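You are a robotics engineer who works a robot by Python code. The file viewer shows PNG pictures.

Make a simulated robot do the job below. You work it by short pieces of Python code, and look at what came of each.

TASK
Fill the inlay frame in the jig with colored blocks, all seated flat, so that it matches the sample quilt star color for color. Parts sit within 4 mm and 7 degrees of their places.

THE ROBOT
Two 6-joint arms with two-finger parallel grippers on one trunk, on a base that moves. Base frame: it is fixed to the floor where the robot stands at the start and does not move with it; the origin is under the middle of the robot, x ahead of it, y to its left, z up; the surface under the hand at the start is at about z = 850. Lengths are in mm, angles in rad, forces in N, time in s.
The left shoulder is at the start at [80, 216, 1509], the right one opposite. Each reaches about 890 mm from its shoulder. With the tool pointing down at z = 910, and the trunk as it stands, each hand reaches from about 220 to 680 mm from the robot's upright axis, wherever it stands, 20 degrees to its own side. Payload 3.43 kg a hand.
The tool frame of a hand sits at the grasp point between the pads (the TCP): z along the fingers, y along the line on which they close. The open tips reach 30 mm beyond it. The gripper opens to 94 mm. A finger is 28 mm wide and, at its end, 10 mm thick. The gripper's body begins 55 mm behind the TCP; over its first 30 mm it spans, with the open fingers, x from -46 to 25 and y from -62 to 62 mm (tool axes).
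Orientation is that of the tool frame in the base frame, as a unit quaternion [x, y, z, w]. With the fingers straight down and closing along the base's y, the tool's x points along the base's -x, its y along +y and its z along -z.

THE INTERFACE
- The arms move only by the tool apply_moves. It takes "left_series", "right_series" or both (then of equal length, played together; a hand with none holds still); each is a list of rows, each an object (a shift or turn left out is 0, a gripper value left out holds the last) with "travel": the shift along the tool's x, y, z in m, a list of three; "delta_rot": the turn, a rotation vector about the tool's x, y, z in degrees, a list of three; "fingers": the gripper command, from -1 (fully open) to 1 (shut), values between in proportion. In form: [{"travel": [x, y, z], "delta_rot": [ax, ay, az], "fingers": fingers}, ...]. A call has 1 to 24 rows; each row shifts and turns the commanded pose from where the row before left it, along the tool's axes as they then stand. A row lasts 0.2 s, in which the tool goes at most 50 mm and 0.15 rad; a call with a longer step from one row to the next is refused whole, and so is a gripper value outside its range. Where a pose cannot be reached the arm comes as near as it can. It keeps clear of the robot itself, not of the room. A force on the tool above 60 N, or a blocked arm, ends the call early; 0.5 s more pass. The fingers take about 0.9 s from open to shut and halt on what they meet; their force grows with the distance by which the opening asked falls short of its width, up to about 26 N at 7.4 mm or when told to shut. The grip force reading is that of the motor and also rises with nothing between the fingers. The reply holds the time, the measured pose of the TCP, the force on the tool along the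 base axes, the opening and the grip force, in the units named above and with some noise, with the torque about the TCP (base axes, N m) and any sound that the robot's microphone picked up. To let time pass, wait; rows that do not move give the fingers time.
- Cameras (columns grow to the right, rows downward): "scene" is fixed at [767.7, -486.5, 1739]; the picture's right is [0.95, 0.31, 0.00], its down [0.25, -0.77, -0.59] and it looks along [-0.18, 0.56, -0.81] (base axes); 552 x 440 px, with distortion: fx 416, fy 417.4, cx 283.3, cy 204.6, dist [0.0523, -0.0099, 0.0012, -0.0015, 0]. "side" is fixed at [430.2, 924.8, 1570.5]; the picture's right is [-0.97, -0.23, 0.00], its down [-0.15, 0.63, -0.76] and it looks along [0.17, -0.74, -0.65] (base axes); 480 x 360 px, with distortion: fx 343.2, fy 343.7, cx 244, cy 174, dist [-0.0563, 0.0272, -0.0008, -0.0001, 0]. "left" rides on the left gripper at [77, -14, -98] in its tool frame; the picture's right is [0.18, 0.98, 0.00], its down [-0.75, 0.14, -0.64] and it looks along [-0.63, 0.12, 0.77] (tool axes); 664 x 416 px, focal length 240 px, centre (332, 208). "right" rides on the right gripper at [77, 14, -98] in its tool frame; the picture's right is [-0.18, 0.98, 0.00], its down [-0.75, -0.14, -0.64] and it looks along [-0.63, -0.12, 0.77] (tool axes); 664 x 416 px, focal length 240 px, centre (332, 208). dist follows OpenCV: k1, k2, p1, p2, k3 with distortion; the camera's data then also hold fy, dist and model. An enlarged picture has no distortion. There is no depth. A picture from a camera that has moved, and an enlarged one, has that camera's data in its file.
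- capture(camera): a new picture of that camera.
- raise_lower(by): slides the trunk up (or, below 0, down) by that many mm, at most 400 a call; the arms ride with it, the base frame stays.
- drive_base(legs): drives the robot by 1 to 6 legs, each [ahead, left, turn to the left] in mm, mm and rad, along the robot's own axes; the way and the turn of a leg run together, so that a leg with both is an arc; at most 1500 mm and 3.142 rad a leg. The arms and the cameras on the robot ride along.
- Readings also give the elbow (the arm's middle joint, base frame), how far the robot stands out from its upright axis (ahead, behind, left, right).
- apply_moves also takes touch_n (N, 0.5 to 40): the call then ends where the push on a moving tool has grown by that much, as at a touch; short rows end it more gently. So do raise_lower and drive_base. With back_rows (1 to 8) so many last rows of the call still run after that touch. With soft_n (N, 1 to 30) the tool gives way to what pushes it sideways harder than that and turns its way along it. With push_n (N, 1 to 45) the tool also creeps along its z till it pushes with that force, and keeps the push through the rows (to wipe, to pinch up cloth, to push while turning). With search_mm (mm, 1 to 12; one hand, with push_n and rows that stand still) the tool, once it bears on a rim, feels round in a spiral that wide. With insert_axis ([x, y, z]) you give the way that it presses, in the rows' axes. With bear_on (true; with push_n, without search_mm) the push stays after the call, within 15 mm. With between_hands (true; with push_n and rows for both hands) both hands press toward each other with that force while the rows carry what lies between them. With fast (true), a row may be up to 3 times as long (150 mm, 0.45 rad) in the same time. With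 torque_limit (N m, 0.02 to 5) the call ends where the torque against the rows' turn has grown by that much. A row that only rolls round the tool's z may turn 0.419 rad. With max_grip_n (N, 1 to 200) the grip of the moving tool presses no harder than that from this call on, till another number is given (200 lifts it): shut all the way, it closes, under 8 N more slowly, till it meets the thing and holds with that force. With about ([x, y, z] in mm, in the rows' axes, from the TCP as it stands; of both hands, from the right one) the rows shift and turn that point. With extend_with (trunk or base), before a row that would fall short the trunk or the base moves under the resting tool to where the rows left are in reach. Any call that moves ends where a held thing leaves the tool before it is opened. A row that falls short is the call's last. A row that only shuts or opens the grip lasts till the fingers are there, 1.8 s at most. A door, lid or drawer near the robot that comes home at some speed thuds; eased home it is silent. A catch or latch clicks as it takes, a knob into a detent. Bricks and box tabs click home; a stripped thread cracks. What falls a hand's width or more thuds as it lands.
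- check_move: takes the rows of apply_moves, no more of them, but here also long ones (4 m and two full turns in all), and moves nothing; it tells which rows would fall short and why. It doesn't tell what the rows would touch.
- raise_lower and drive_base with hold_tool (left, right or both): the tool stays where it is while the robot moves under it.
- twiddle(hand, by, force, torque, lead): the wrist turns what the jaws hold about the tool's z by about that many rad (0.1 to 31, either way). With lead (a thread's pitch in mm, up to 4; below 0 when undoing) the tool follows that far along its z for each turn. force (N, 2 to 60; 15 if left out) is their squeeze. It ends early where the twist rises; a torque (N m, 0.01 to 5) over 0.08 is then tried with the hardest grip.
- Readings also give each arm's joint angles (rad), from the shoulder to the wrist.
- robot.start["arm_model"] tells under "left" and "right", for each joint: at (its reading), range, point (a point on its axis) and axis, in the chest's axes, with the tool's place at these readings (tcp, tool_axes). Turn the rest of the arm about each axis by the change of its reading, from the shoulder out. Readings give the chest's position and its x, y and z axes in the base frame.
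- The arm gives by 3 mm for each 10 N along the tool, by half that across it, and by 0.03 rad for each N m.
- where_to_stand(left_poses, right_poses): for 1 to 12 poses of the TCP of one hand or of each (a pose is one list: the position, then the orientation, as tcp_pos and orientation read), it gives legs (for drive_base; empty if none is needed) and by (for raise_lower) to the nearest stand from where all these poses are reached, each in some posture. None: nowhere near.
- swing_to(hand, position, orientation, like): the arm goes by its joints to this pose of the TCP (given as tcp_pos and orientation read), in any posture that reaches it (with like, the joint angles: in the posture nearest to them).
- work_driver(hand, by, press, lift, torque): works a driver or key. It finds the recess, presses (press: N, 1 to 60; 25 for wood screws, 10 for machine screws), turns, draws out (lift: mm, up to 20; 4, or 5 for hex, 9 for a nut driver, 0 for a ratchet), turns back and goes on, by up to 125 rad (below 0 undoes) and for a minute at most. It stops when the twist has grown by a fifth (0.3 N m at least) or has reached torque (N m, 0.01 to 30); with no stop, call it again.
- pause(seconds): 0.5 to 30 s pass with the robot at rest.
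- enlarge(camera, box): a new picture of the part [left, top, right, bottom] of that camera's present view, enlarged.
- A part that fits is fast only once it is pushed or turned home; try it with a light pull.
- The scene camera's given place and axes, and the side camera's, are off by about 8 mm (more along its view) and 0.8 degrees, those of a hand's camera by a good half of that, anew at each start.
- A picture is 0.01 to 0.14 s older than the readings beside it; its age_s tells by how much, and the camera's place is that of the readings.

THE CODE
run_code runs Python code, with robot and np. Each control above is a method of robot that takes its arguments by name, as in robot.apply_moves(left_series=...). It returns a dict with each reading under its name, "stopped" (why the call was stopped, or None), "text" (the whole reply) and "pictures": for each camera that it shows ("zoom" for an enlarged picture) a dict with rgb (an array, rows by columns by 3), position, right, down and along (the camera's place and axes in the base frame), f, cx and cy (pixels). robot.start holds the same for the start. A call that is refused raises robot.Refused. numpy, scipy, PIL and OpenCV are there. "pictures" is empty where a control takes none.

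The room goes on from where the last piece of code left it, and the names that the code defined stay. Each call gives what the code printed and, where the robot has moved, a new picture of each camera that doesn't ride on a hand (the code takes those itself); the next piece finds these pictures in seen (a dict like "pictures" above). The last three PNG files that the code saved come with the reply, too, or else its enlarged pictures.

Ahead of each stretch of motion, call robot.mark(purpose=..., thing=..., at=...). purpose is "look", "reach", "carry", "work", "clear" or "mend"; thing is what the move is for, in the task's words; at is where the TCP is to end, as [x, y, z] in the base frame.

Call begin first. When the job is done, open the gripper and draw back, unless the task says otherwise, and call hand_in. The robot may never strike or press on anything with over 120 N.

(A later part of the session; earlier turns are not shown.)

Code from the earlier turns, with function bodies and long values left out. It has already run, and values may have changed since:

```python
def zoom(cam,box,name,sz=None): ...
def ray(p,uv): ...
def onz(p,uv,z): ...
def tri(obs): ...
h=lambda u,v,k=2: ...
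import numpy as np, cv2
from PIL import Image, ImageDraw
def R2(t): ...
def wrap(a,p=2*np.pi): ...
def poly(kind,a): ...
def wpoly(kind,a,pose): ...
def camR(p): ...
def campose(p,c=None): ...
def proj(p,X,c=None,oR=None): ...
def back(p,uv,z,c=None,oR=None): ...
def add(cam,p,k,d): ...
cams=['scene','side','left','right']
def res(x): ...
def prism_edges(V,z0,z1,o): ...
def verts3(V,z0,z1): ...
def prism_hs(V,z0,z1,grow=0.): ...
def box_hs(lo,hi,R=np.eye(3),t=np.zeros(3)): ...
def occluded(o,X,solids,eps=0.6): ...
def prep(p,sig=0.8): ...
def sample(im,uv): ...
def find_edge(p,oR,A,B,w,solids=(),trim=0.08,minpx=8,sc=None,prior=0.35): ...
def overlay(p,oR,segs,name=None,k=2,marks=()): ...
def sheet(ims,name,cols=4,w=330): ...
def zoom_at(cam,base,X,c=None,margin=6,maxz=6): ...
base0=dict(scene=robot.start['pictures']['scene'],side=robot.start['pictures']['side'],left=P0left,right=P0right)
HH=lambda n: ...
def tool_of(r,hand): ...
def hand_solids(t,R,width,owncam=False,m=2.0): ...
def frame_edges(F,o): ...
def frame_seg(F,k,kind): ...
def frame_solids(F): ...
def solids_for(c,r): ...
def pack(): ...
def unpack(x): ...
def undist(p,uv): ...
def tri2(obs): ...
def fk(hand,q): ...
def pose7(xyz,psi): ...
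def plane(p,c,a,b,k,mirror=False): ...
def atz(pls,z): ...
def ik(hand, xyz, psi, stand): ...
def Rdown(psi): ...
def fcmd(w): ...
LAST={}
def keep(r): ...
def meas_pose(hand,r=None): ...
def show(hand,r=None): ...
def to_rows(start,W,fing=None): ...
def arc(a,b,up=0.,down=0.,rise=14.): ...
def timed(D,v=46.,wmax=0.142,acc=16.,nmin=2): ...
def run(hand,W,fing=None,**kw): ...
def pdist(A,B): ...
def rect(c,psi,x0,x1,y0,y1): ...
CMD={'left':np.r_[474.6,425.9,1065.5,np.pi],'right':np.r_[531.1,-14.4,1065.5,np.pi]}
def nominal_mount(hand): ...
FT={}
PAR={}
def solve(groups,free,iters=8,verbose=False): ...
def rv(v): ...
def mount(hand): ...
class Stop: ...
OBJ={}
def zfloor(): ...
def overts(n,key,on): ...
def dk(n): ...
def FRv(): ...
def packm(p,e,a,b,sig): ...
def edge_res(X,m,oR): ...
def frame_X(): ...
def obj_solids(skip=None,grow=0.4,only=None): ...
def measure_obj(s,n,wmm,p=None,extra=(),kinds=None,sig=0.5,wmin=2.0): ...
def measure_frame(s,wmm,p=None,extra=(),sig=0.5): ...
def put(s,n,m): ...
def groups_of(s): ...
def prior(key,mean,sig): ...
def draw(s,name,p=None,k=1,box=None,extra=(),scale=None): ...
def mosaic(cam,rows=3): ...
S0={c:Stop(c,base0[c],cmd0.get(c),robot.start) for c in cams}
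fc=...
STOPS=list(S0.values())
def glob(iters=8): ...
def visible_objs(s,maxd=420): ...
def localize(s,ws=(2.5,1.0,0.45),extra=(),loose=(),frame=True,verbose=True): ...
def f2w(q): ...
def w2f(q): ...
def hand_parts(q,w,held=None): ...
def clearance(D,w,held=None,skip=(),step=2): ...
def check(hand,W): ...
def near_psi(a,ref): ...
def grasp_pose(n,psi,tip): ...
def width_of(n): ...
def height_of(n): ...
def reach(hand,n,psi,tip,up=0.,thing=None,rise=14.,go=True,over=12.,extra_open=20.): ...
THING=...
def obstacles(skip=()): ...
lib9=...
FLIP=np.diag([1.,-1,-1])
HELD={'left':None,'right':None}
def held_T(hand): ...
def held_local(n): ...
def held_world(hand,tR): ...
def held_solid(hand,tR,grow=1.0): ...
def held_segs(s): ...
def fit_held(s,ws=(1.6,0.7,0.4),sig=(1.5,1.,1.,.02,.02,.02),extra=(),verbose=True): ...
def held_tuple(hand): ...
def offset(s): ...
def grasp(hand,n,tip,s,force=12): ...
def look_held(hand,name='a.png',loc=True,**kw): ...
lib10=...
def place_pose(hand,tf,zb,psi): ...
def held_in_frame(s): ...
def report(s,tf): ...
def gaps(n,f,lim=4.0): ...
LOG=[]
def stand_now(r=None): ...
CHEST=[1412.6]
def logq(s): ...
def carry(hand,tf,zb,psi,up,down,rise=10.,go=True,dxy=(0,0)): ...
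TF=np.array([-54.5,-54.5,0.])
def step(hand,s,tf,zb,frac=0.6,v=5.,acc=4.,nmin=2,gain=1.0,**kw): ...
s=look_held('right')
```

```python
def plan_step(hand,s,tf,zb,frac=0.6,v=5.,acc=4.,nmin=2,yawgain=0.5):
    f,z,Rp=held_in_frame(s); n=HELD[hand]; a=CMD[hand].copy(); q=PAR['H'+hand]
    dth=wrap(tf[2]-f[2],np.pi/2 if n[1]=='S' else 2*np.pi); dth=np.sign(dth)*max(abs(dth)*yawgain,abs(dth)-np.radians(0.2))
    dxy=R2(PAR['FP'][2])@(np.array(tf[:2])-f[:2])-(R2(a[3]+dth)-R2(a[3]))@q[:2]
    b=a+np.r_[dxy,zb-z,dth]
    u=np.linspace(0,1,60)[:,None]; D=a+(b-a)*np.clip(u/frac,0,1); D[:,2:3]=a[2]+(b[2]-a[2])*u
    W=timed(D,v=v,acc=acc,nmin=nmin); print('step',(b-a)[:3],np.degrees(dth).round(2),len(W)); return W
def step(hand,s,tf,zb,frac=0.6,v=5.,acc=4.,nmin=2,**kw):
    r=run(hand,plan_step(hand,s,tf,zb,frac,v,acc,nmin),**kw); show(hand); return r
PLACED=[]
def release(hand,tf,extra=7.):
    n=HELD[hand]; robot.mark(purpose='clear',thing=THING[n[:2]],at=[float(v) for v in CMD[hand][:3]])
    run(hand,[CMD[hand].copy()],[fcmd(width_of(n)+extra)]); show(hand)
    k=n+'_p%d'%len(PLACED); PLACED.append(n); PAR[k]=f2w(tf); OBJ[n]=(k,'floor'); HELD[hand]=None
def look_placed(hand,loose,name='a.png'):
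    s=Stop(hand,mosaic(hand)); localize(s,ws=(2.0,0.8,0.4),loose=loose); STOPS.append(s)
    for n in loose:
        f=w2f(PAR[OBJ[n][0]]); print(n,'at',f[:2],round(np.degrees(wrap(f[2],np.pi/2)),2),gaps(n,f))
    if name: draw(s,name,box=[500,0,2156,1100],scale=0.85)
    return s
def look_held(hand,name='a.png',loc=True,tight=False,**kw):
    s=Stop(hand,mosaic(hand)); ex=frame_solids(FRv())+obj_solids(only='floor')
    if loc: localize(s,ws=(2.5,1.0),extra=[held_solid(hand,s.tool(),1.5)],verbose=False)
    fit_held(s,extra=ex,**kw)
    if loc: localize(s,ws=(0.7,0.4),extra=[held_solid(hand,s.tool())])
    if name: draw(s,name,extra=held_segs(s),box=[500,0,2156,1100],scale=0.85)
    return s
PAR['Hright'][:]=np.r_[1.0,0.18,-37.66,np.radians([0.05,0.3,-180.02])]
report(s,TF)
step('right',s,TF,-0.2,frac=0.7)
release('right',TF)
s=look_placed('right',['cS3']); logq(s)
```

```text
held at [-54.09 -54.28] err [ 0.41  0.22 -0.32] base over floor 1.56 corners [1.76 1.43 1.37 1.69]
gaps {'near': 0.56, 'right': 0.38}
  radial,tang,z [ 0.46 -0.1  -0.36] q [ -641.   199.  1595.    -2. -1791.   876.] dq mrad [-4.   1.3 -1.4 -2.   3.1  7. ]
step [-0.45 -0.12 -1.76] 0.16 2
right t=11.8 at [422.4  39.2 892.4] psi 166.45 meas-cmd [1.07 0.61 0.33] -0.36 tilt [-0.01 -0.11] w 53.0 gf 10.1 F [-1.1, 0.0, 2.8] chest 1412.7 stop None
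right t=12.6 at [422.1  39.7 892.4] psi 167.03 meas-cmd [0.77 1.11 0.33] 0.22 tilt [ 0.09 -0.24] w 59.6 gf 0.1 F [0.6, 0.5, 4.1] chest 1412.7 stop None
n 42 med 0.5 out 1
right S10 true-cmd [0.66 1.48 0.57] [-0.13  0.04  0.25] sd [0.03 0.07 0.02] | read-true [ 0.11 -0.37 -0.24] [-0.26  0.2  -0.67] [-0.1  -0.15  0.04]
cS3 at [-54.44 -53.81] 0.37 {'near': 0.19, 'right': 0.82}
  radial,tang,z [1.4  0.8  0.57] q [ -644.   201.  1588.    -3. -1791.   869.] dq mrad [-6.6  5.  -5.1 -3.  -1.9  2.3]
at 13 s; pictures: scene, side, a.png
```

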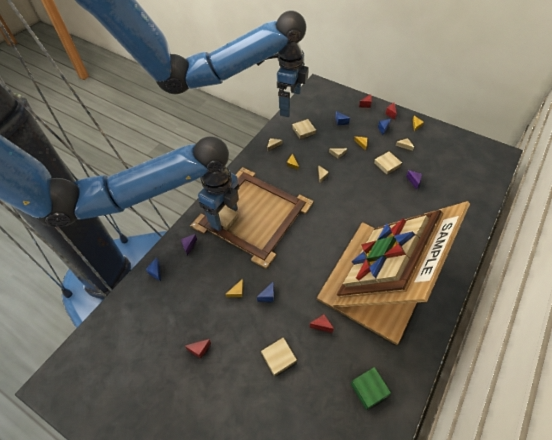

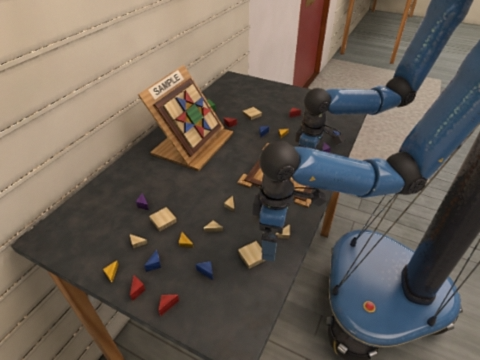

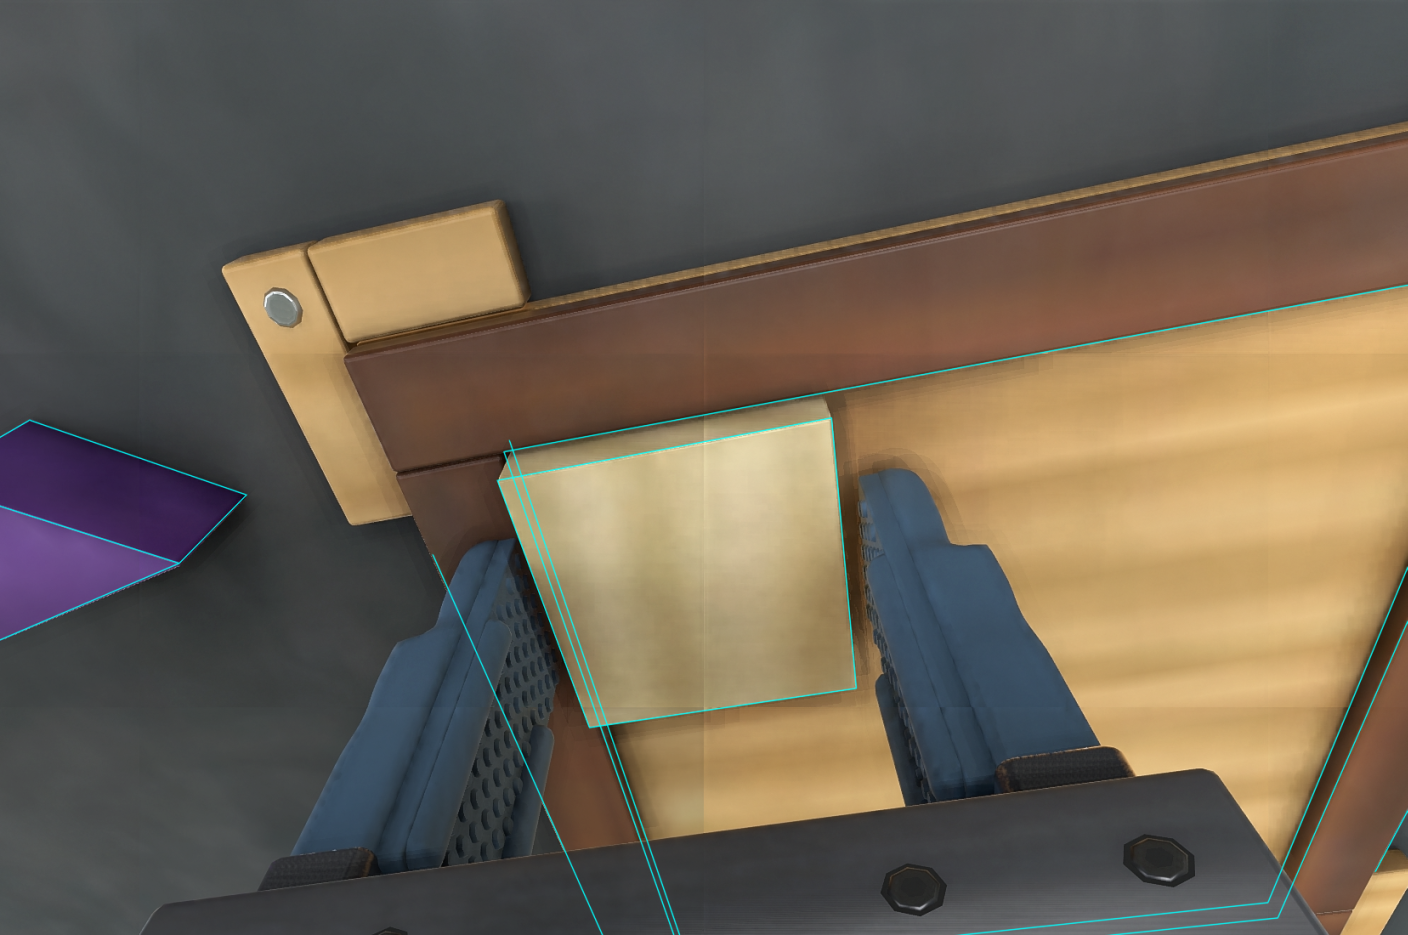

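```python
t,R=s.tool(); w=LAST['right_grip_width']/2
X=np.array([[x,y,30] for x in(-14,14) for y in(-w-10,-w,w,w+10)])@R.T+t
print(t,'tips over floor',X[:,2]-zfloor(),FRv())
print(LAST['text'])
p=zoom_at('scene',base0['scene'],X,PAR['Cscene'])
oR=S0['scene'].oR()
im=overlay(p,oR,[],k=4,marks=proj(p,X,oR=oR)); Image.fromarray(im[450:1350,550:1700]).save('a.png')
for hd in('left',):
    p=robot.capture(camera=hd)['pictures'][hd]
p=zoom_at('side',base0['side'],X,PAR['Cside']); oR=S0['side'].oR()
im=overlay(p,oR,[],k=3,marks=proj(p,X,oR=oR)); Image.fromarray(im).save('b.png')
```

```text
[421.99  40.07 892.64] tips over floor [8.48 8.46 8.32 8.3  8.49 8.46 8.32 8.3 ] [486.3   79.52  -0.23  81.41 100.88 854.25 859.29]
t: 12.6
left_tcp_pos: [474.3, 426.4, 966.6]
left_orientation: [0.0, 1.0, 0.001, 0.0]
left_contact_force: [0.8, -0.1, 0.3]
left_mean force: [0.13, 0.08, 0.11]
left_moment: [0.0, -0.02, -0.01]
left_grip_width: 94.1
left_gripper_force: 0.2
left_joint angles: [0.49, 0.3, 0.0, 1.691, 0.0, -1.991, -0.49]
left_elbow: [205.6, 283.1, 1074.5]
right_tcp_pos: [422.1, 39.7, 892.4]
right_orientation: [0.113, 0.994, -0.002, 0.001]
right_contact_force: [0.6, 0.5, 4.1]
right_mean force: [0.42, 0.49, 2.61]
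right_moment: [-0.1, 0.07, 0.01]
right_grip_width: 59.6
right_gripper_force: 0.1
right_joint angles: [-0.644, 0.201, 0.0, 1.588, -0.003, -1.791, 0.869]
right_elbow: [167.4, -149.9, 1063.1]
right joints allow a turn about the tool's z of: [2.094, -3.84]
trunk travel left (down, up): [-743.0, 97.0]
robot x, y, heading: [0.3, 1.8, -0.001]
stands out: [527.0, 332.0, 488.0, 313.0]
chest position: [-0.4, 0.6, 1412.7]
chest axes: [[1.0, 0.0001, 0.0], [-0.0001, 1.0, -0.0003], [0.0, 0.0003, 1.0]]
at 13 s; pictures: a.png, b.png
```

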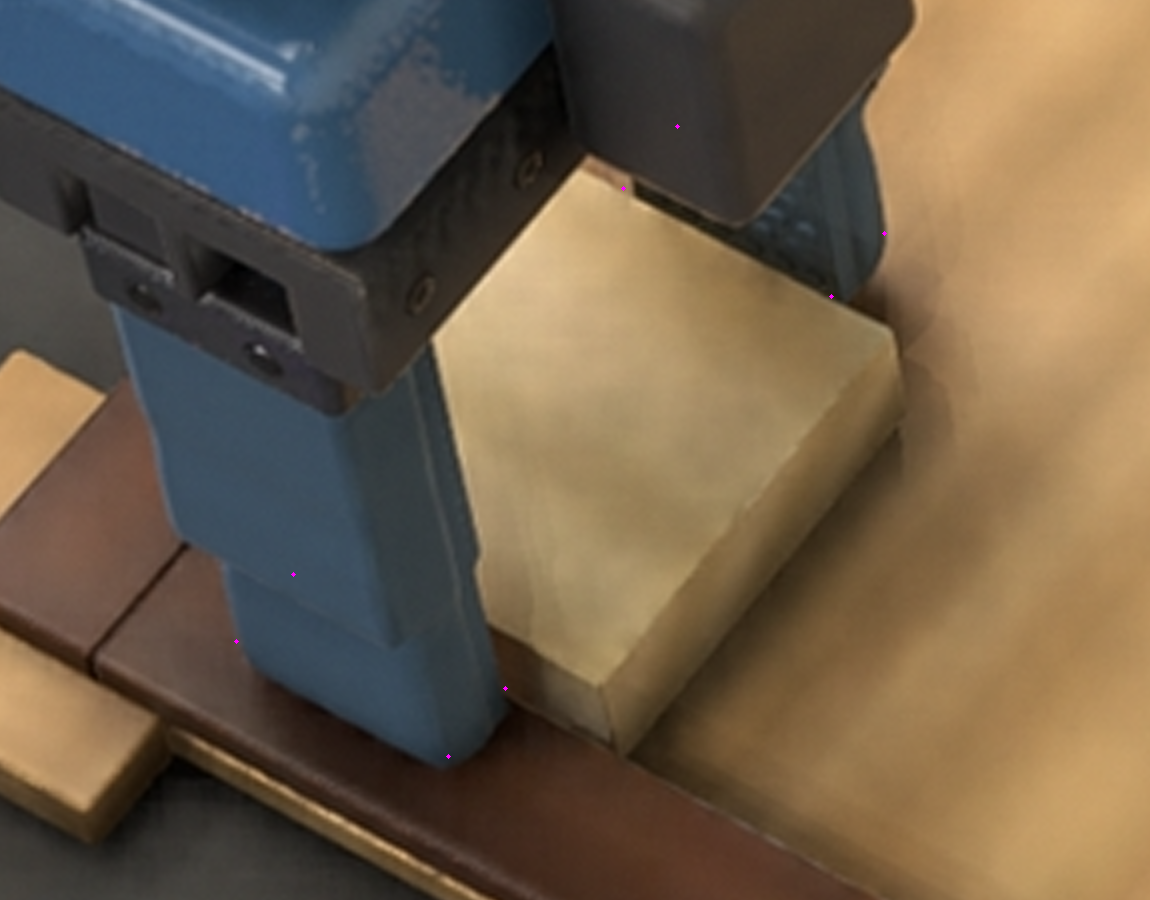

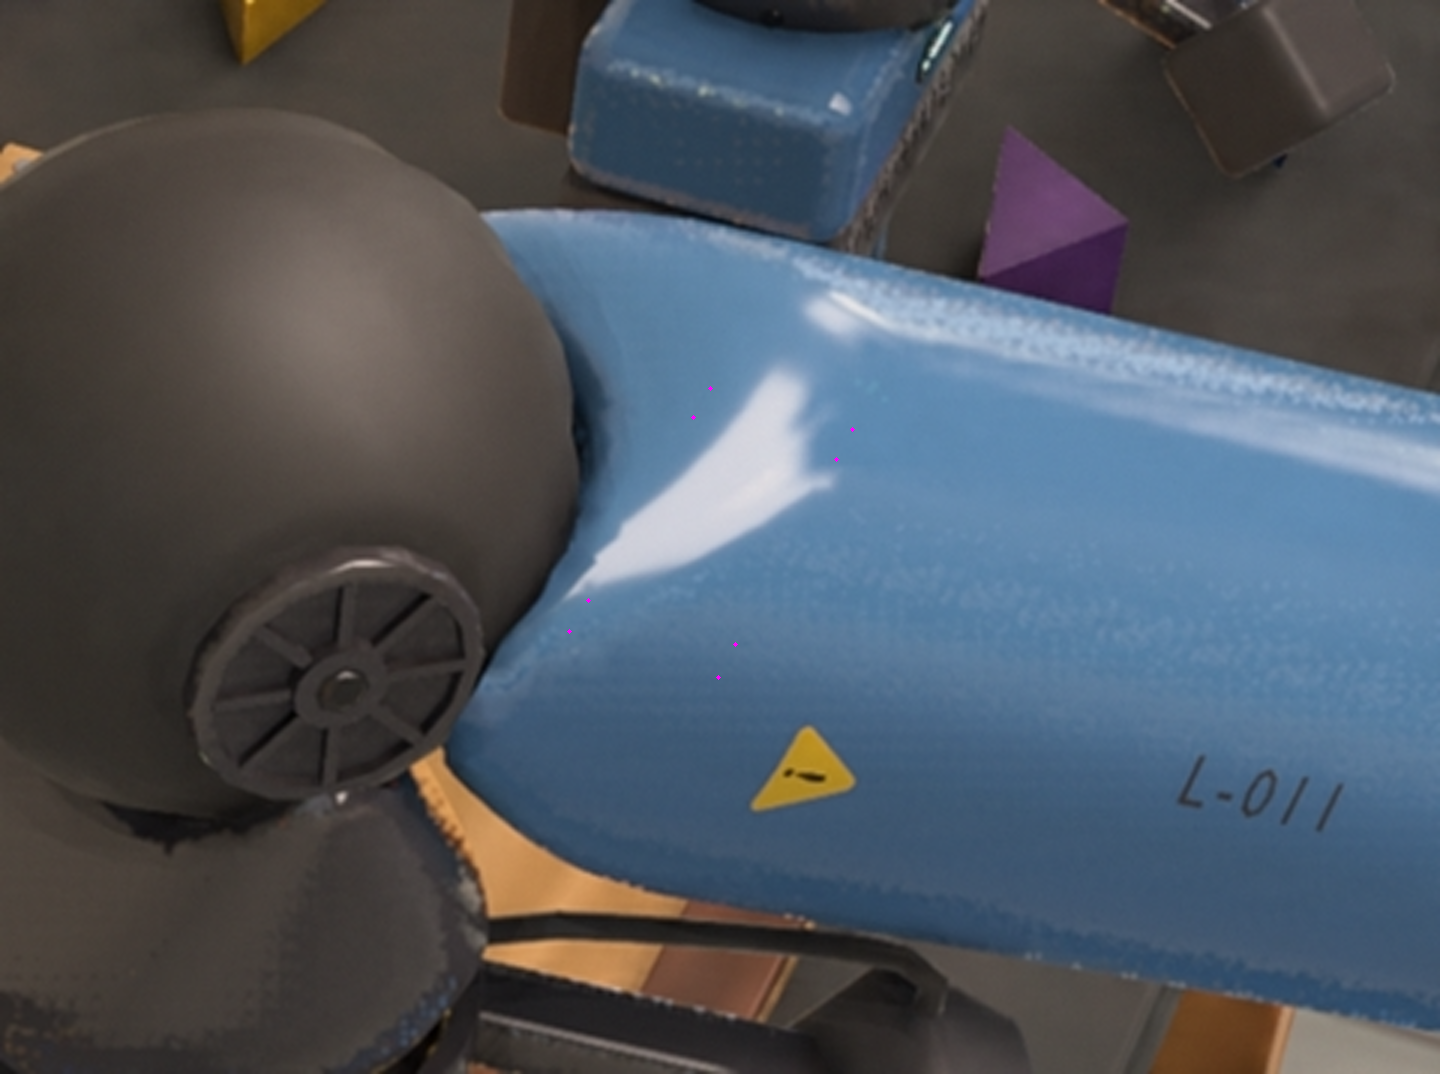

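```python
s10=s
ims=[]
RS=[x for x in STOPS if x.cam=='right' and x.id and 'cmd' in x.p]
for x in RS:
    w=x.read['right_grip_width']/2; row=[]
    for sg in(-1,1):
        uv=proj(x.p,np.array([13.68,w*sg,30]),oR=mount('right')); u,v=np.round(uv).astype(int)
        c=cv2.resize(x.p['rgb'][v-25:v+25,u-25:u+25],None,fx=6,fy=6,interpolation=cv2.INTER_CUBIC).copy()
        c=np.clip(c.astype(float)*1.5,0,255).astype(np.uint8)
        q=(uv-[u-25,v-25])*6; cv2.circle(c,(int(q[0]),int(q[1])),2,(255,0,255),-1); row.append(c)
    print(x.id,2*w); ims.append(np.vstack(row))
Image.fromarray(np.hstack(ims)).save('a.png')
```

```text
S4 94.1
S5 73.1
S6 66.8
S10 59.6
at 13 s; pictures: a.png
```

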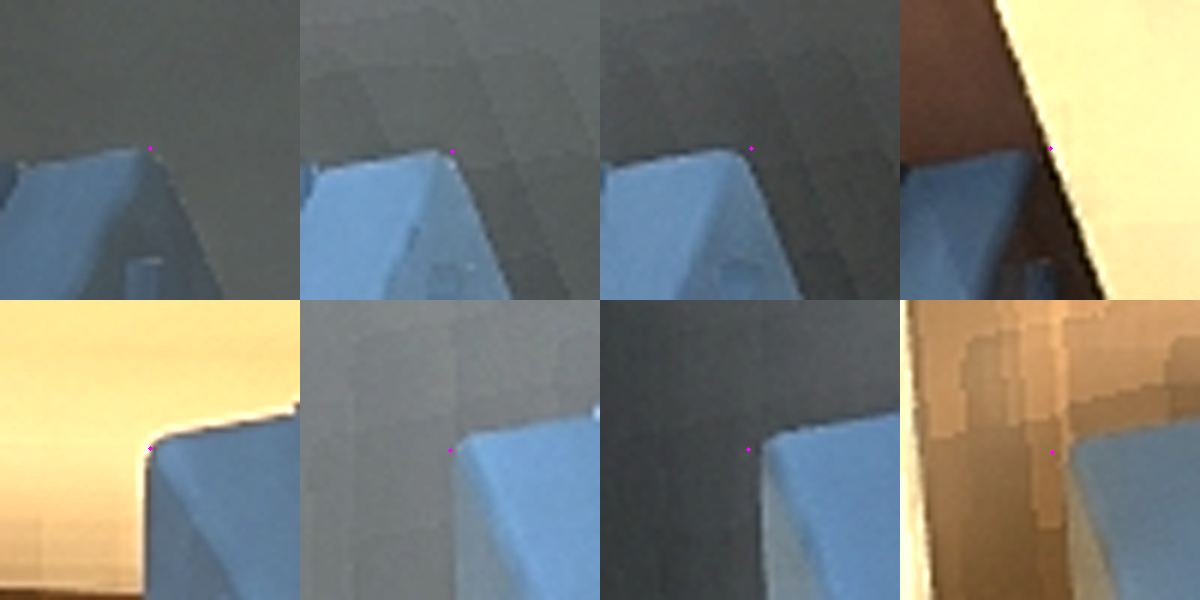

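```python
PAR['gap']=np.array([1.15])
GP=[]
for (hd,sg),uv in fc.items():
    q=(np.array(uv,float)+[330,0])/2
    GP.append((['C'+hd,'pad','gap'],(lambda hd=hd,sg=sg,q=q:(proj(FT[hd,sg],np.array([[PAR['pad'][0],(47.05+PAR['gap'][0])*sg,30],[-PAR['pad'][0],(47.05+PAR['gap'][0])*sg,30]]),oR=mount(hd))-q).ravel()/2.0),False))
for c in cams: GP.append(prior('C'+c,np.zeros(6),[5]*3+[.008]*3 if c in('scene','side') else [2.7]*3+[.0045]*3))
GP+=[prior('zt',[850],[5]),prior('pad',[14],[1]),prior('gap',[1.15],[.25]),prior('DSl',[53.2,16],[.05,.3]),prior('DSh',[53.2,26],[.1,.3]),prior('DTl',[52.07,16],[.2,.3]),prior('DTh',[52.07,26],[.2,.3]),prior('FD',[81.4,101,6,11],[.3,1,.5,.5])]
GP.append(([s10.id,'zt','FD'],lambda:np.array([(s10.tool()[0][2]-30-PAR['zt'][0]-PAR['FD'][3]+0.05)/0.15]),False))
GLOB=['C'+c for c in cams]+['zt','FP','FD','DSl','DSh','DTl','DTh','pad','gap']
def glob(iters=8):
    keys=sorted({k[1] for s in STOPS for k in s.meas if k[0]!='F'})
    G=GP+[g for s in STOPS for g in groups_of(s)]+[prior(k,PAR[k].copy(),[5,5,.1]) for k in keys]
    sd=solve(G,GLOB+keys+[s.id for s in STOPS if s.id],iters,True)
    for k in GLOB:
        f=np.array([1,1,1,57.3,57.3,57.3]) if k[0]=='C' else (np.array([1,1,57.3]) if k=='FP' else 1)
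        print(k,PAR[k]*f,'+-',sd[k]*f)
glob(12)
for x in STOPS:
    if x.id:
        t,R=x.tool(); print(x.cam,x.id,PAR[x.id][:3],np.degrees(PAR[x.id][3:]),x.t1-t,x.t2-t)
f=w2f(PAR[OBJ['cS3'][0]]); print(f,gaps('cS3',f))
```

```text
n 1076 med 0.43 out 10
Cscene [-4.67 -5.24 -3.89  0.33 -0.43  0.04] +- [0.69 0.49 0.64 0.02 0.03 0.04]
Cside [ 6.45 -0.09 -3.64 -0.31  0.06 -0.18] +- [0.88 0.56 0.71 0.03 0.05 0.04]
Cleft [-2.85 -2.43 -2.57 -0.27 -0.29 -0.41] +- [0.2  0.19 0.35 0.06 0.06 0.05]
Cright [ 1.13  3.4  -4.84  0.34  0.06  0.21] +- [0.16 0.14 0.22 0.04 0.04 0.04]
zt [851.08] +- [0.24]
FP [484.48  79.45 -13.2 ] +- [0.21 0.19 0.04]
FD [ 81.4  100.87   6.27  11.27] +- [0.06 0.06 0.07 0.08]
DSl [53.28 15.59] +- [0.03 0.04]
DSh [53.18 26.07] +- [0.07 0.26]
DTl [52.05 15.65] +- [0.05 0.04]
DTh [51.78 25.83] +- [0.05 0.04]
pad [14.] +- [0.09]
gap [1.14] +- [0.1]
left S1 [-0.35 -0.48 -1.39] [ 0.01 -0.03 -0.  ] [ 0.15 -0.12  0.49] [-0.2  -0.42  0.41]
right S2 [ 0.69  0.09 -1.2 ] [-0.03 -0.02 -0.02] [0.31 1.11 0.6 ] [0.67 0.63 0.67]
left S3 [-0.08 -0.31 -0.55] [ 0.02 -0.03 -0.02] [ 0.08 -0.49  0.65] [-0.06  0.73 -1.02]
right S4 [ 0.68  0.2  -0.66] [-0.02 -0.02 -0.02] [-0.98 -1.1  -0.24] [-0.48  0.13 -0.08]
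right S5 [-0.14  0.86 -0.81] [ 0.11 -0.17 -0.1 ] [ 1.02 -1.17 -0.72] [-0.47 -0.07  0.08]
right S6 [-0.24  0.13 -1.45] [-0.08 -0.03 -0.05] [-0.73 -0.42 -0.52] [-0.26  0.1   0.27]
right S10 [0.53 0.85 0.34] [-0.21 -0.04  0.23] [ 0.24  0.26 -0.01] [-0.13  0.83 -0.44]
[-54.43 -53.66   0.01] {'near': 0.21, 'right': 0.97}
at 13 s; pictures: none, as the robot has not moved
```

```python
def look_pick(hand,n,name='a.png'):
    old=PAR[OBJ[n][0]].copy()
    s=Stop(hand,mosaic(hand)); localize(s,loose=[n]); STOPS.append(s); logq(s)
    k=(n,)+OBJ[n]; q=PAR[OBJ[n][0]]; m=s.meas.get(k); 
    r=edge_res(verts3(*overts(*k)),m,s.oR()) if m is not None else np.array([99])
    print(n,'moved by',(q-old)[:2],np.degrees(q-old)[2].round(2),'edges',len(r)//2,'med',np.median(np.abs(r)).round(2))
    s.ok=len(r)>=6 and np.median(np.abs(r))<1.6 and np.linalg.norm((q-old)[:2])<2.5
    if name: draw(s,name,scale=0.5)
    return s
W=reach('right','cS4',np.radians(139.5),7.5,up=20,rise=22)
s=look_pick('right','cS4'); print(s.ok)
```

```text
rows 12 clear (9.3, 'tip', 'cS3', 0) (9.1, 'tip', 'cS3', 0) at grasp (35.6, 'fing', 'rT3', 0) | every row is in reach
right t=15.4 at [ 664.4 -242.8  906. ] psi 139.87 meas-cmd [-1.05 -0.06 -3.08] 0.11 tilt [-0.18  0.19] w 72.9 gf 0.0 F [0.4, 0.1, -1.5] chest 1412.6 stop None
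n 36 med 0.5 out 1
right S11 true-cmd [-0.27 -0.55 -2.73] [0.11 0.15 0.1 ] sd [0.11 0.08 0.05] | read-true [-0.78  0.5  -0.35] [-0.88  0.35 -0.99] [-0.   -0.23  0.02]
  radial,tang,z [-0.24 -0.57 -2.73] q [   49.   735.   775.     2. -1508.   651.] dq mrad [ 0.8 -5.2  4.2  2.   3.  -2.1]
cS4 moved by [0.27 0.14] -0.12 edges 7 med 0.35
True
at 15 s; pictures: scene, side, a.png
```

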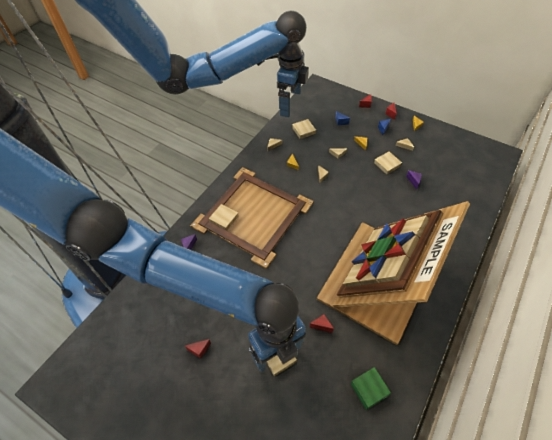

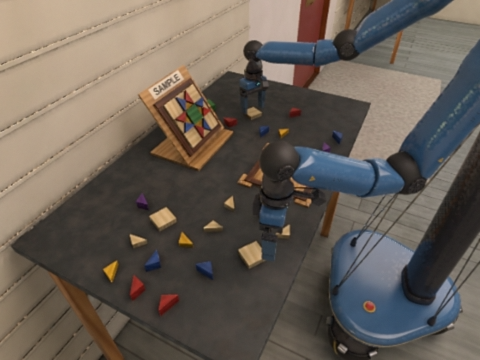

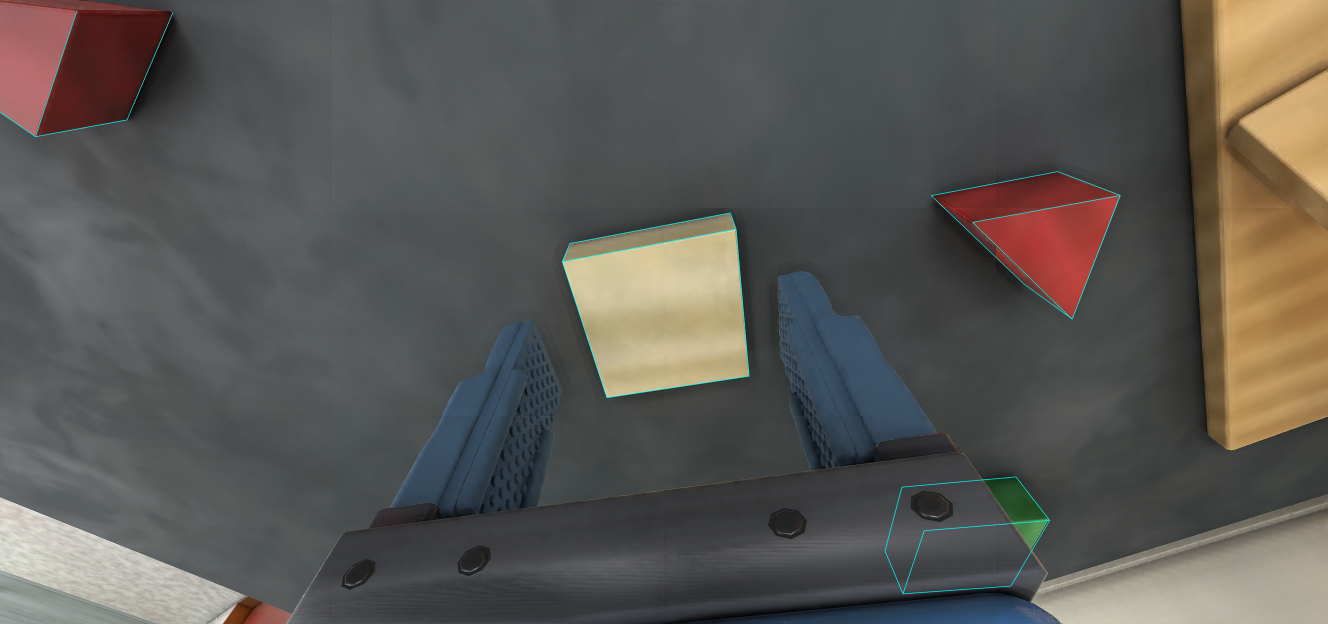

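```python
def look_grasp(hand,name=None):
    s=Stop(hand,mosaic(hand)); n=HELD[hand]
    localize(s,ws=(2.5,1.0,0.45),extra=[held_solid(hand,s.tool(),2.5)]); logq(s)
    t,R=s.tool(); Rh=R@FLIP; up=Rh.T@[0,0,1.]
    q=PAR['H'+hand]; q[2]=PAR['zt'][0]-t[2]; q[3]=0; q[4]=up[0]
    fit_held(s,ws=(2.2,0.8,0.4),sig=(2.,1.,0.15,.003,.003,.03))
    if name: draw(s,name,extra=held_segs(s),box=[500,0,2156,1100],scale=0.7)
    return s
TIGHT=dict(ws=(0.8,0.4),sig=(0.5,0.3,0.1,.002,.002,.01))
grasp('right','cS4',7.5,s)
s=look_grasp('right')
assert 6.3<-30-PAR['Hright'][2]<10 and 52<LAST['right_grip_width']<54
TF=np.array([54.5,-54.5,0.])
W=carry('right',TF,9,np.radians(167),up=26,down=12,rise=16,dxy=(-1,1))
s=look_held('right',**TIGHT); report(s,TF)
```

```text
right t=18.2 at [ 666.7 -243.2  889.7] psi 139.40 meas-cmd [ 0.71 -1.15 -1.62] -0.15 tilt [-0.11  0.04] w 53.0 gf 10.3 F [0.5, -0.1, -0.9] chest 1412.6 stop None
n 18 med 0.98 out 1
right S12 true-cmd [ 1.75 -1.07 -1.16] [ 0.06  0.26 -0.19] sd [0.11 0.07 0.07] | read-true [-1.04 -0.08 -0.46] [ 0.12  0.27 -0.53] [ 0.07 -0.11  0.02]
  radial,tang,z [ 1.8  -0.99 -1.16] q [   47.   771.   654.     2. -1426.   661.] dq mrad [ -0.    6.4 -14.1   2.    6.6   2.9]
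n 14 med 0.35 out 0
in hand cS4 [  1.52  -0.1  -38.75] [   0.07    0.31 -179.94] sd [0.06 0.06 0.09] [0.15 0.12 0.12] tips over base 8.75
rows 11 psi [139.54 166.75] clear arc (12.3, 'held', 'bT4', 66) end (4.0, 'held', 'lip3', 19) ztop 929.0 | every row is in reach
right t=20.9 at [527.   14.2 903.4] psi 166.79 meas-cmd [ 1.19 -0.5  -1.7 ] 0.04 tilt [0.13 0.1 ] w 52.9 gf 12.4 F [-0.7, 0.5, -0.7] chest 1412.6 stop None
n 14 med 0.31 out 0
in hand cS4 [  1.54  -0.11 -38.65] [   0.09    0.34 -179.94] sd [0.05 0.05 0.08] [0.11 0.09 0.11] tips over base 8.65
n 46 med 0.88 out 0
right S13 true-cmd [ 1.63  0.87 -1.4 ] [ 0.06 -0.14  0.03] sd [0.07 0.03 0.03] | read-true [-0.44 -1.37 -0.29] [-0.27 -0.71 -1.16] [0.11 0.04 0.1 ]
held at [ 54.95 -52.21] err [0.45 2.29 0.03] base over floor 7.69 corners [7.91 7.48 7.48 7.91]
gaps {'far': -0.16, 'right': 2.57}
  radial,tang,z [ 1.85  0.03 -1.4 ] q [ -476.   426.  1297.     2. -1719.   707.] dq mrad [-1.5  4.9 -9.5  2.   8.6  2.2]
at 21 s; pictures: scene, side, a.png
```

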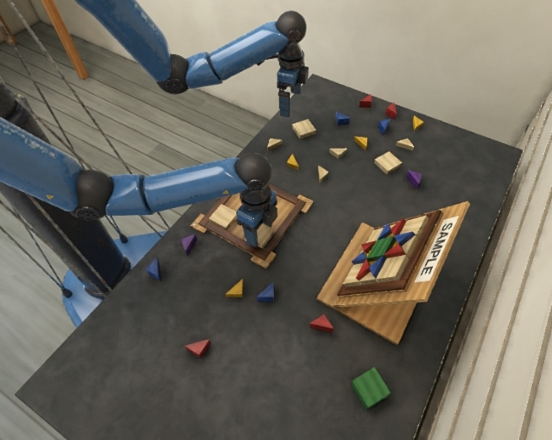

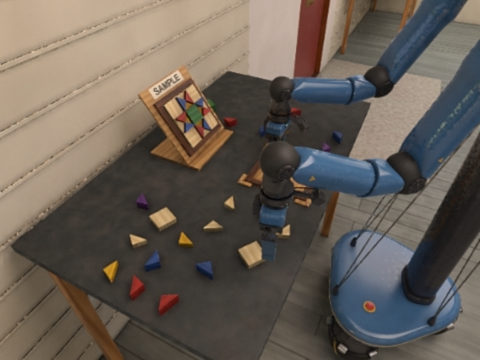

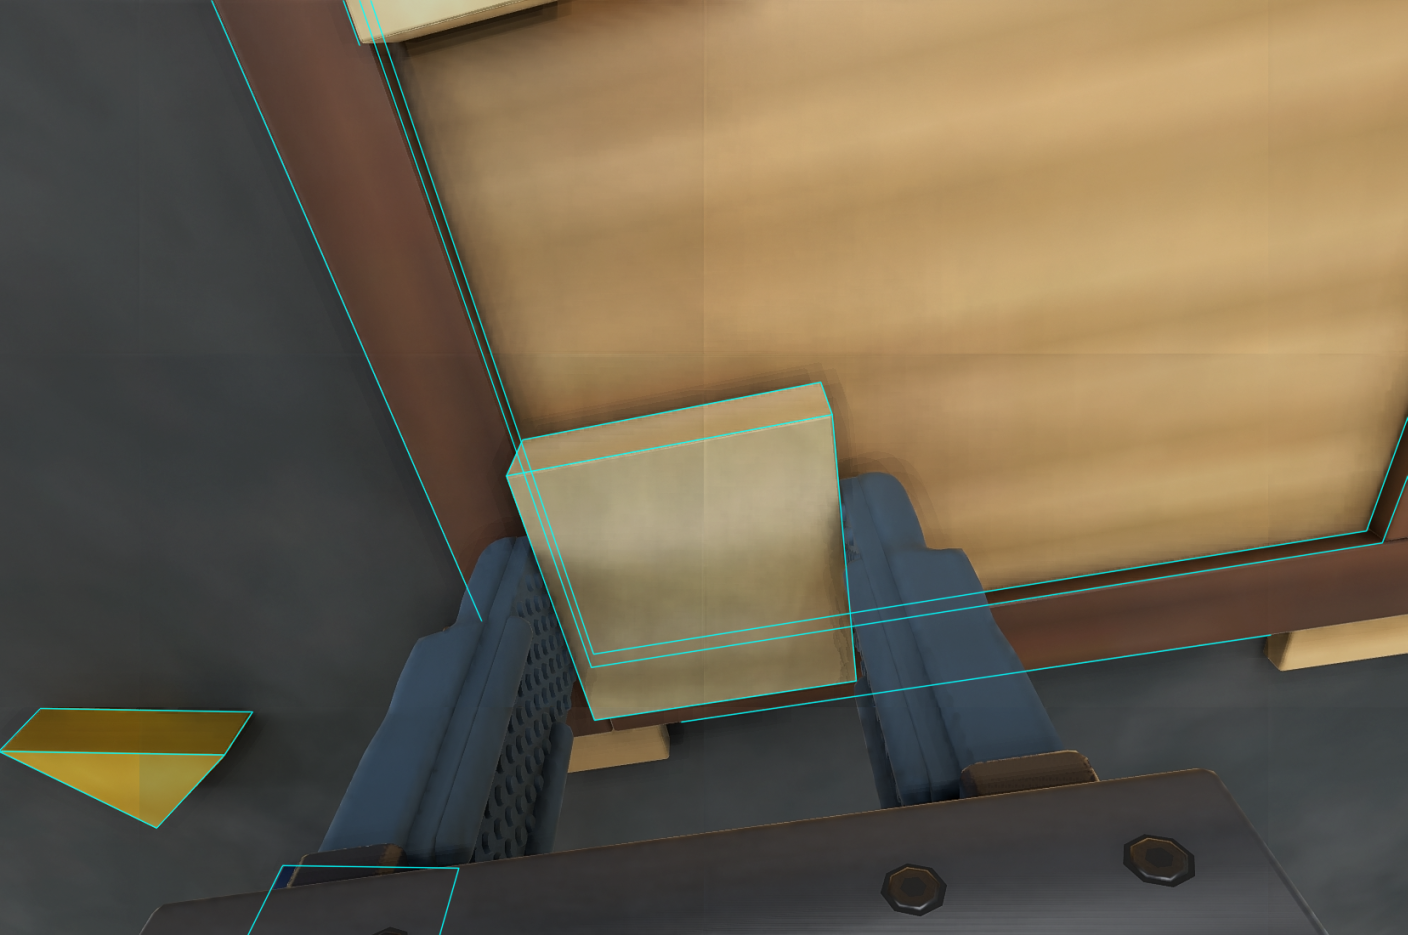

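```python
step('right',s,TF+[-0.9,0.7,0],2.0,frac=0.35,v=2.,acc=2.,nmin=3,touch_n=3)
s=look_held('right',name=None,**TIGHT); report(s,TF)
```

```text
step [-1.68 -1.24 -5.69] -0.01 5
right t=22.4 at [523.9  15.  896. ] psi 166.79 meas-cmd [-0.24  1.53 -3.41] 0.06 tilt [0.13 0.1 ] w 52.9 gf 12.6 F [0.3, 0.3, -0.2] chest 1412.6 stop None
n 14 med 0.44 out 0
in hand cS4 [  1.55  -0.11 -38.59] [   0.09    0.35 -179.93] sd [0.05 0.05 0.08] [0.11 0.09 0.11] tips over base 8.59
n 46 med 0.86 out 0
right S14 true-cmd [ 0.29  0.47 -1.79] [ 0.04 -0.14  0.02] sd [0.07 0.03 0.02] | read-true [-0.52  1.06 -1.62] [-0.98  0.22 -1.21] [0.03 0.02 0.02]
held at [ 52.38 -54.5 ] err [-2.12 -0.    0.01] base over floor 1.67 corners [1.88 1.44 1.46 1.9 ]
gaps {'far': 2.42, 'right': 0.29}
  radial,tang,z [ 0.47  0.29 -1.79] q [ -476.   415.  1293.     2. -1707.   707.] dq mrad [-2.2  0.9 -6.6  2.   6.8  2.6]
at 22 s; pictures: scene, side, 312_zoom.png, 313_zoom.png, 314_zoom.png
```

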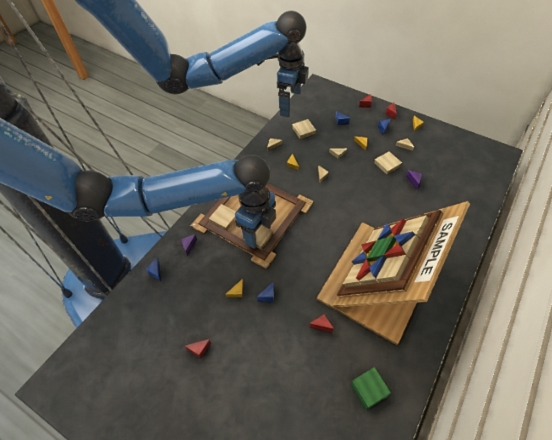

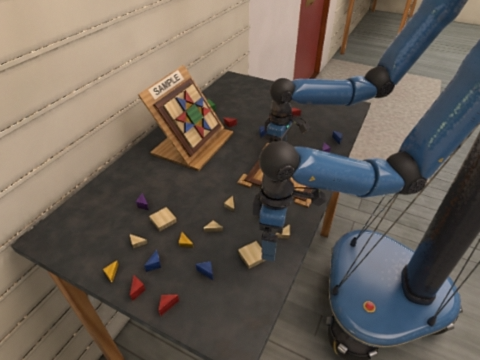

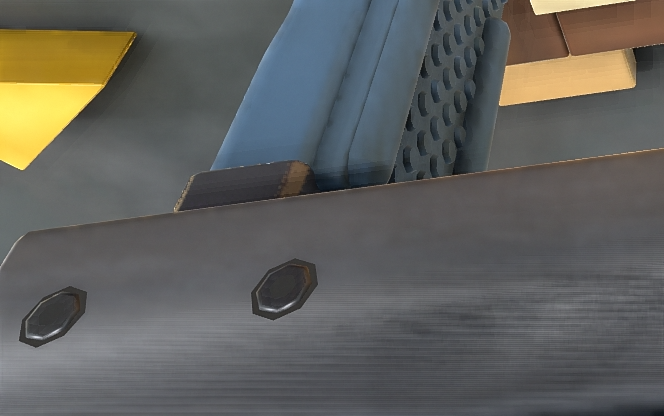

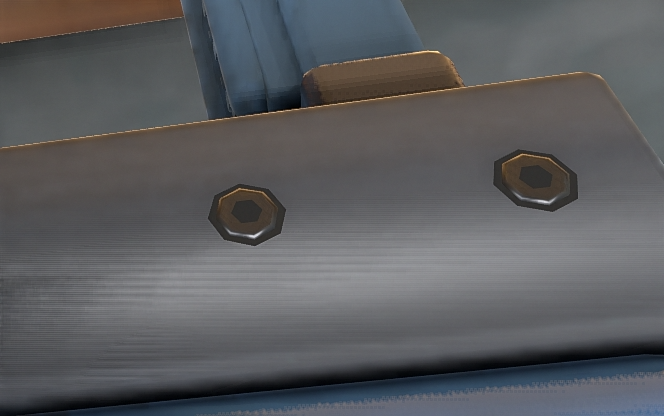

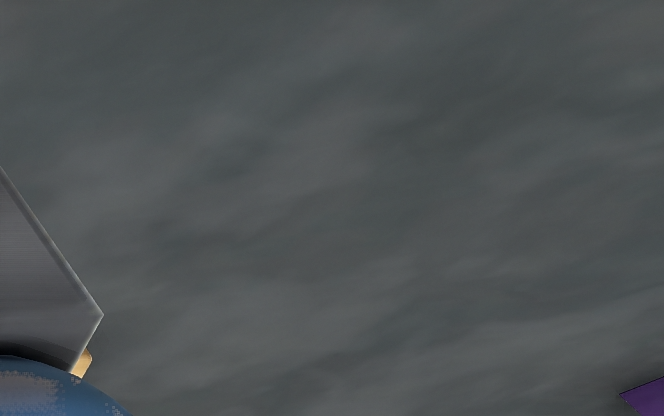

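```python
def tiny(): Image.fromarray(np.zeros((8,8,3),np.uint8)).save('z.png')
step('right',s,TF+[-0.3,0.0,0],0.2,frac=0.8,v=2.,acc=2.,nmin=2)
s=look_held('right',name=None,**TIGHT); report(s,TF); tiny()
```

```text
step [ 1.78 -0.41 -1.47] -0.01 3
right t=23.2 at [526.1  12.4 897.2] psi 166.79 meas-cmd [ 0.19 -0.65 -0.74] 0.06 tilt [0.13 0.1 ] w 52.9 gf 12.5 F [0.6, -0.6, 0.0] chest 1412.6 stop None
n 14 med 0.45 out 0
in hand cS4 [  1.56  -0.12 -38.56] [   0.09    0.36 -179.92] sd [0.05 0.05 0.08] [0.11 0.09 0.11] tips over base 8.56
n 46 med 0.77 out 0
right S15 true-cmd [ 0.46  0.43 -1.2 ] [ 0.05 -0.05 -0.03] sd [0.06 0.03 0.02] | read-true [-0.27 -1.08  0.46] [-0.68  0.1  -0.87] [ 0.09  0.17 -0.02]
held at [ 54.31 -54.5 ] err [-0.19  0.   -0.03] base over floor 0.83 corners [1.   0.63 0.66 1.03]
gaps {'far': 0.48, 'right': 0.29}
  radial,tang,z [ 0.6   0.17 -1.2 ] q [ -473.   419.  1285.     2. -1702.   705.] dq mrad [-1.5  0.6 -3.4  2.   4.8  2.8]
at 23 s; pictures: scene, side, z.png
```

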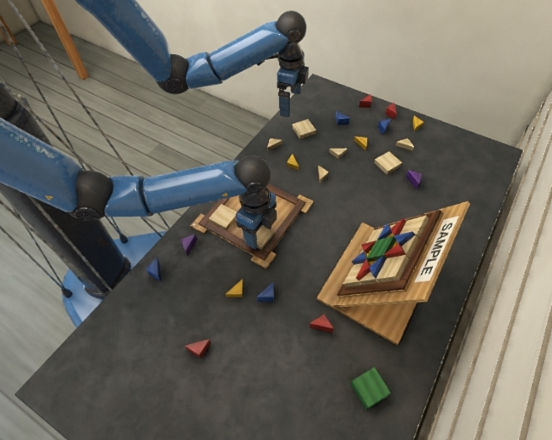

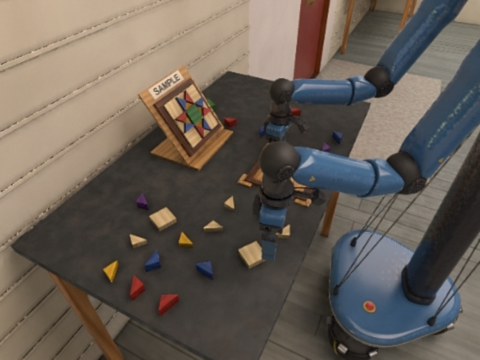

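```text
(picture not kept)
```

```python
def set_release(hand,W,tf,extra=7.,**kw):
    r=run(hand,W,**kw); show(hand)
    if r['stopped']: return False
    release(hand,tf,extra); return True
W=plan_step('right',s,TF,0.0,frac=1.0,nmin=1)
set_release('right',W,TF)
s=look_placed('right',['cS4']); logq(s)
```

```text
step [ 0.18 -0.04 -0.83] 0.01 1
right t=23.5 at [526.1  12.4 896.8] psi 166.79 meas-cmd [ 0.   -0.61 -0.31] 0.05 tilt [0.13 0.1 ] w 52.9 gf 12.7 F [-0.5, -0.2, -1.3] chest 1412.6 stop None
right t=24.2 at [525.7  13.3 895.1] psi 166.79 meas-cmd [-0.4   0.29 -2.01] 0.05 tilt [0.13 0.1 ] w 59.7 gf 0.0 F [0.3, 0.8, 0.1] chest 1412.6 stop None
n 58 med 0.62 out 0
right S16 true-cmd [ 0.61  0.62 -1.09] [ 0.02 -0.08 -0.03] sd [0.06 0.03 0.02] | read-true [-1.01 -0.33 -0.92] [-0.81  0.32  0.58] [ 0.11  0.03 -0.03]
cS4 at [ 54.21 -54.37] -0.01 {'far': 0.59, 'right': 0.43}
  radial,tang,z [ 0.83  0.28 -1.09] q [ -473.   421.  1279.     2. -1700.   703.] dq mrad [-1.8  2.2 -6.2  2.   3.9  1.3]
at 24 s; pictures: scene, side, a.png
```

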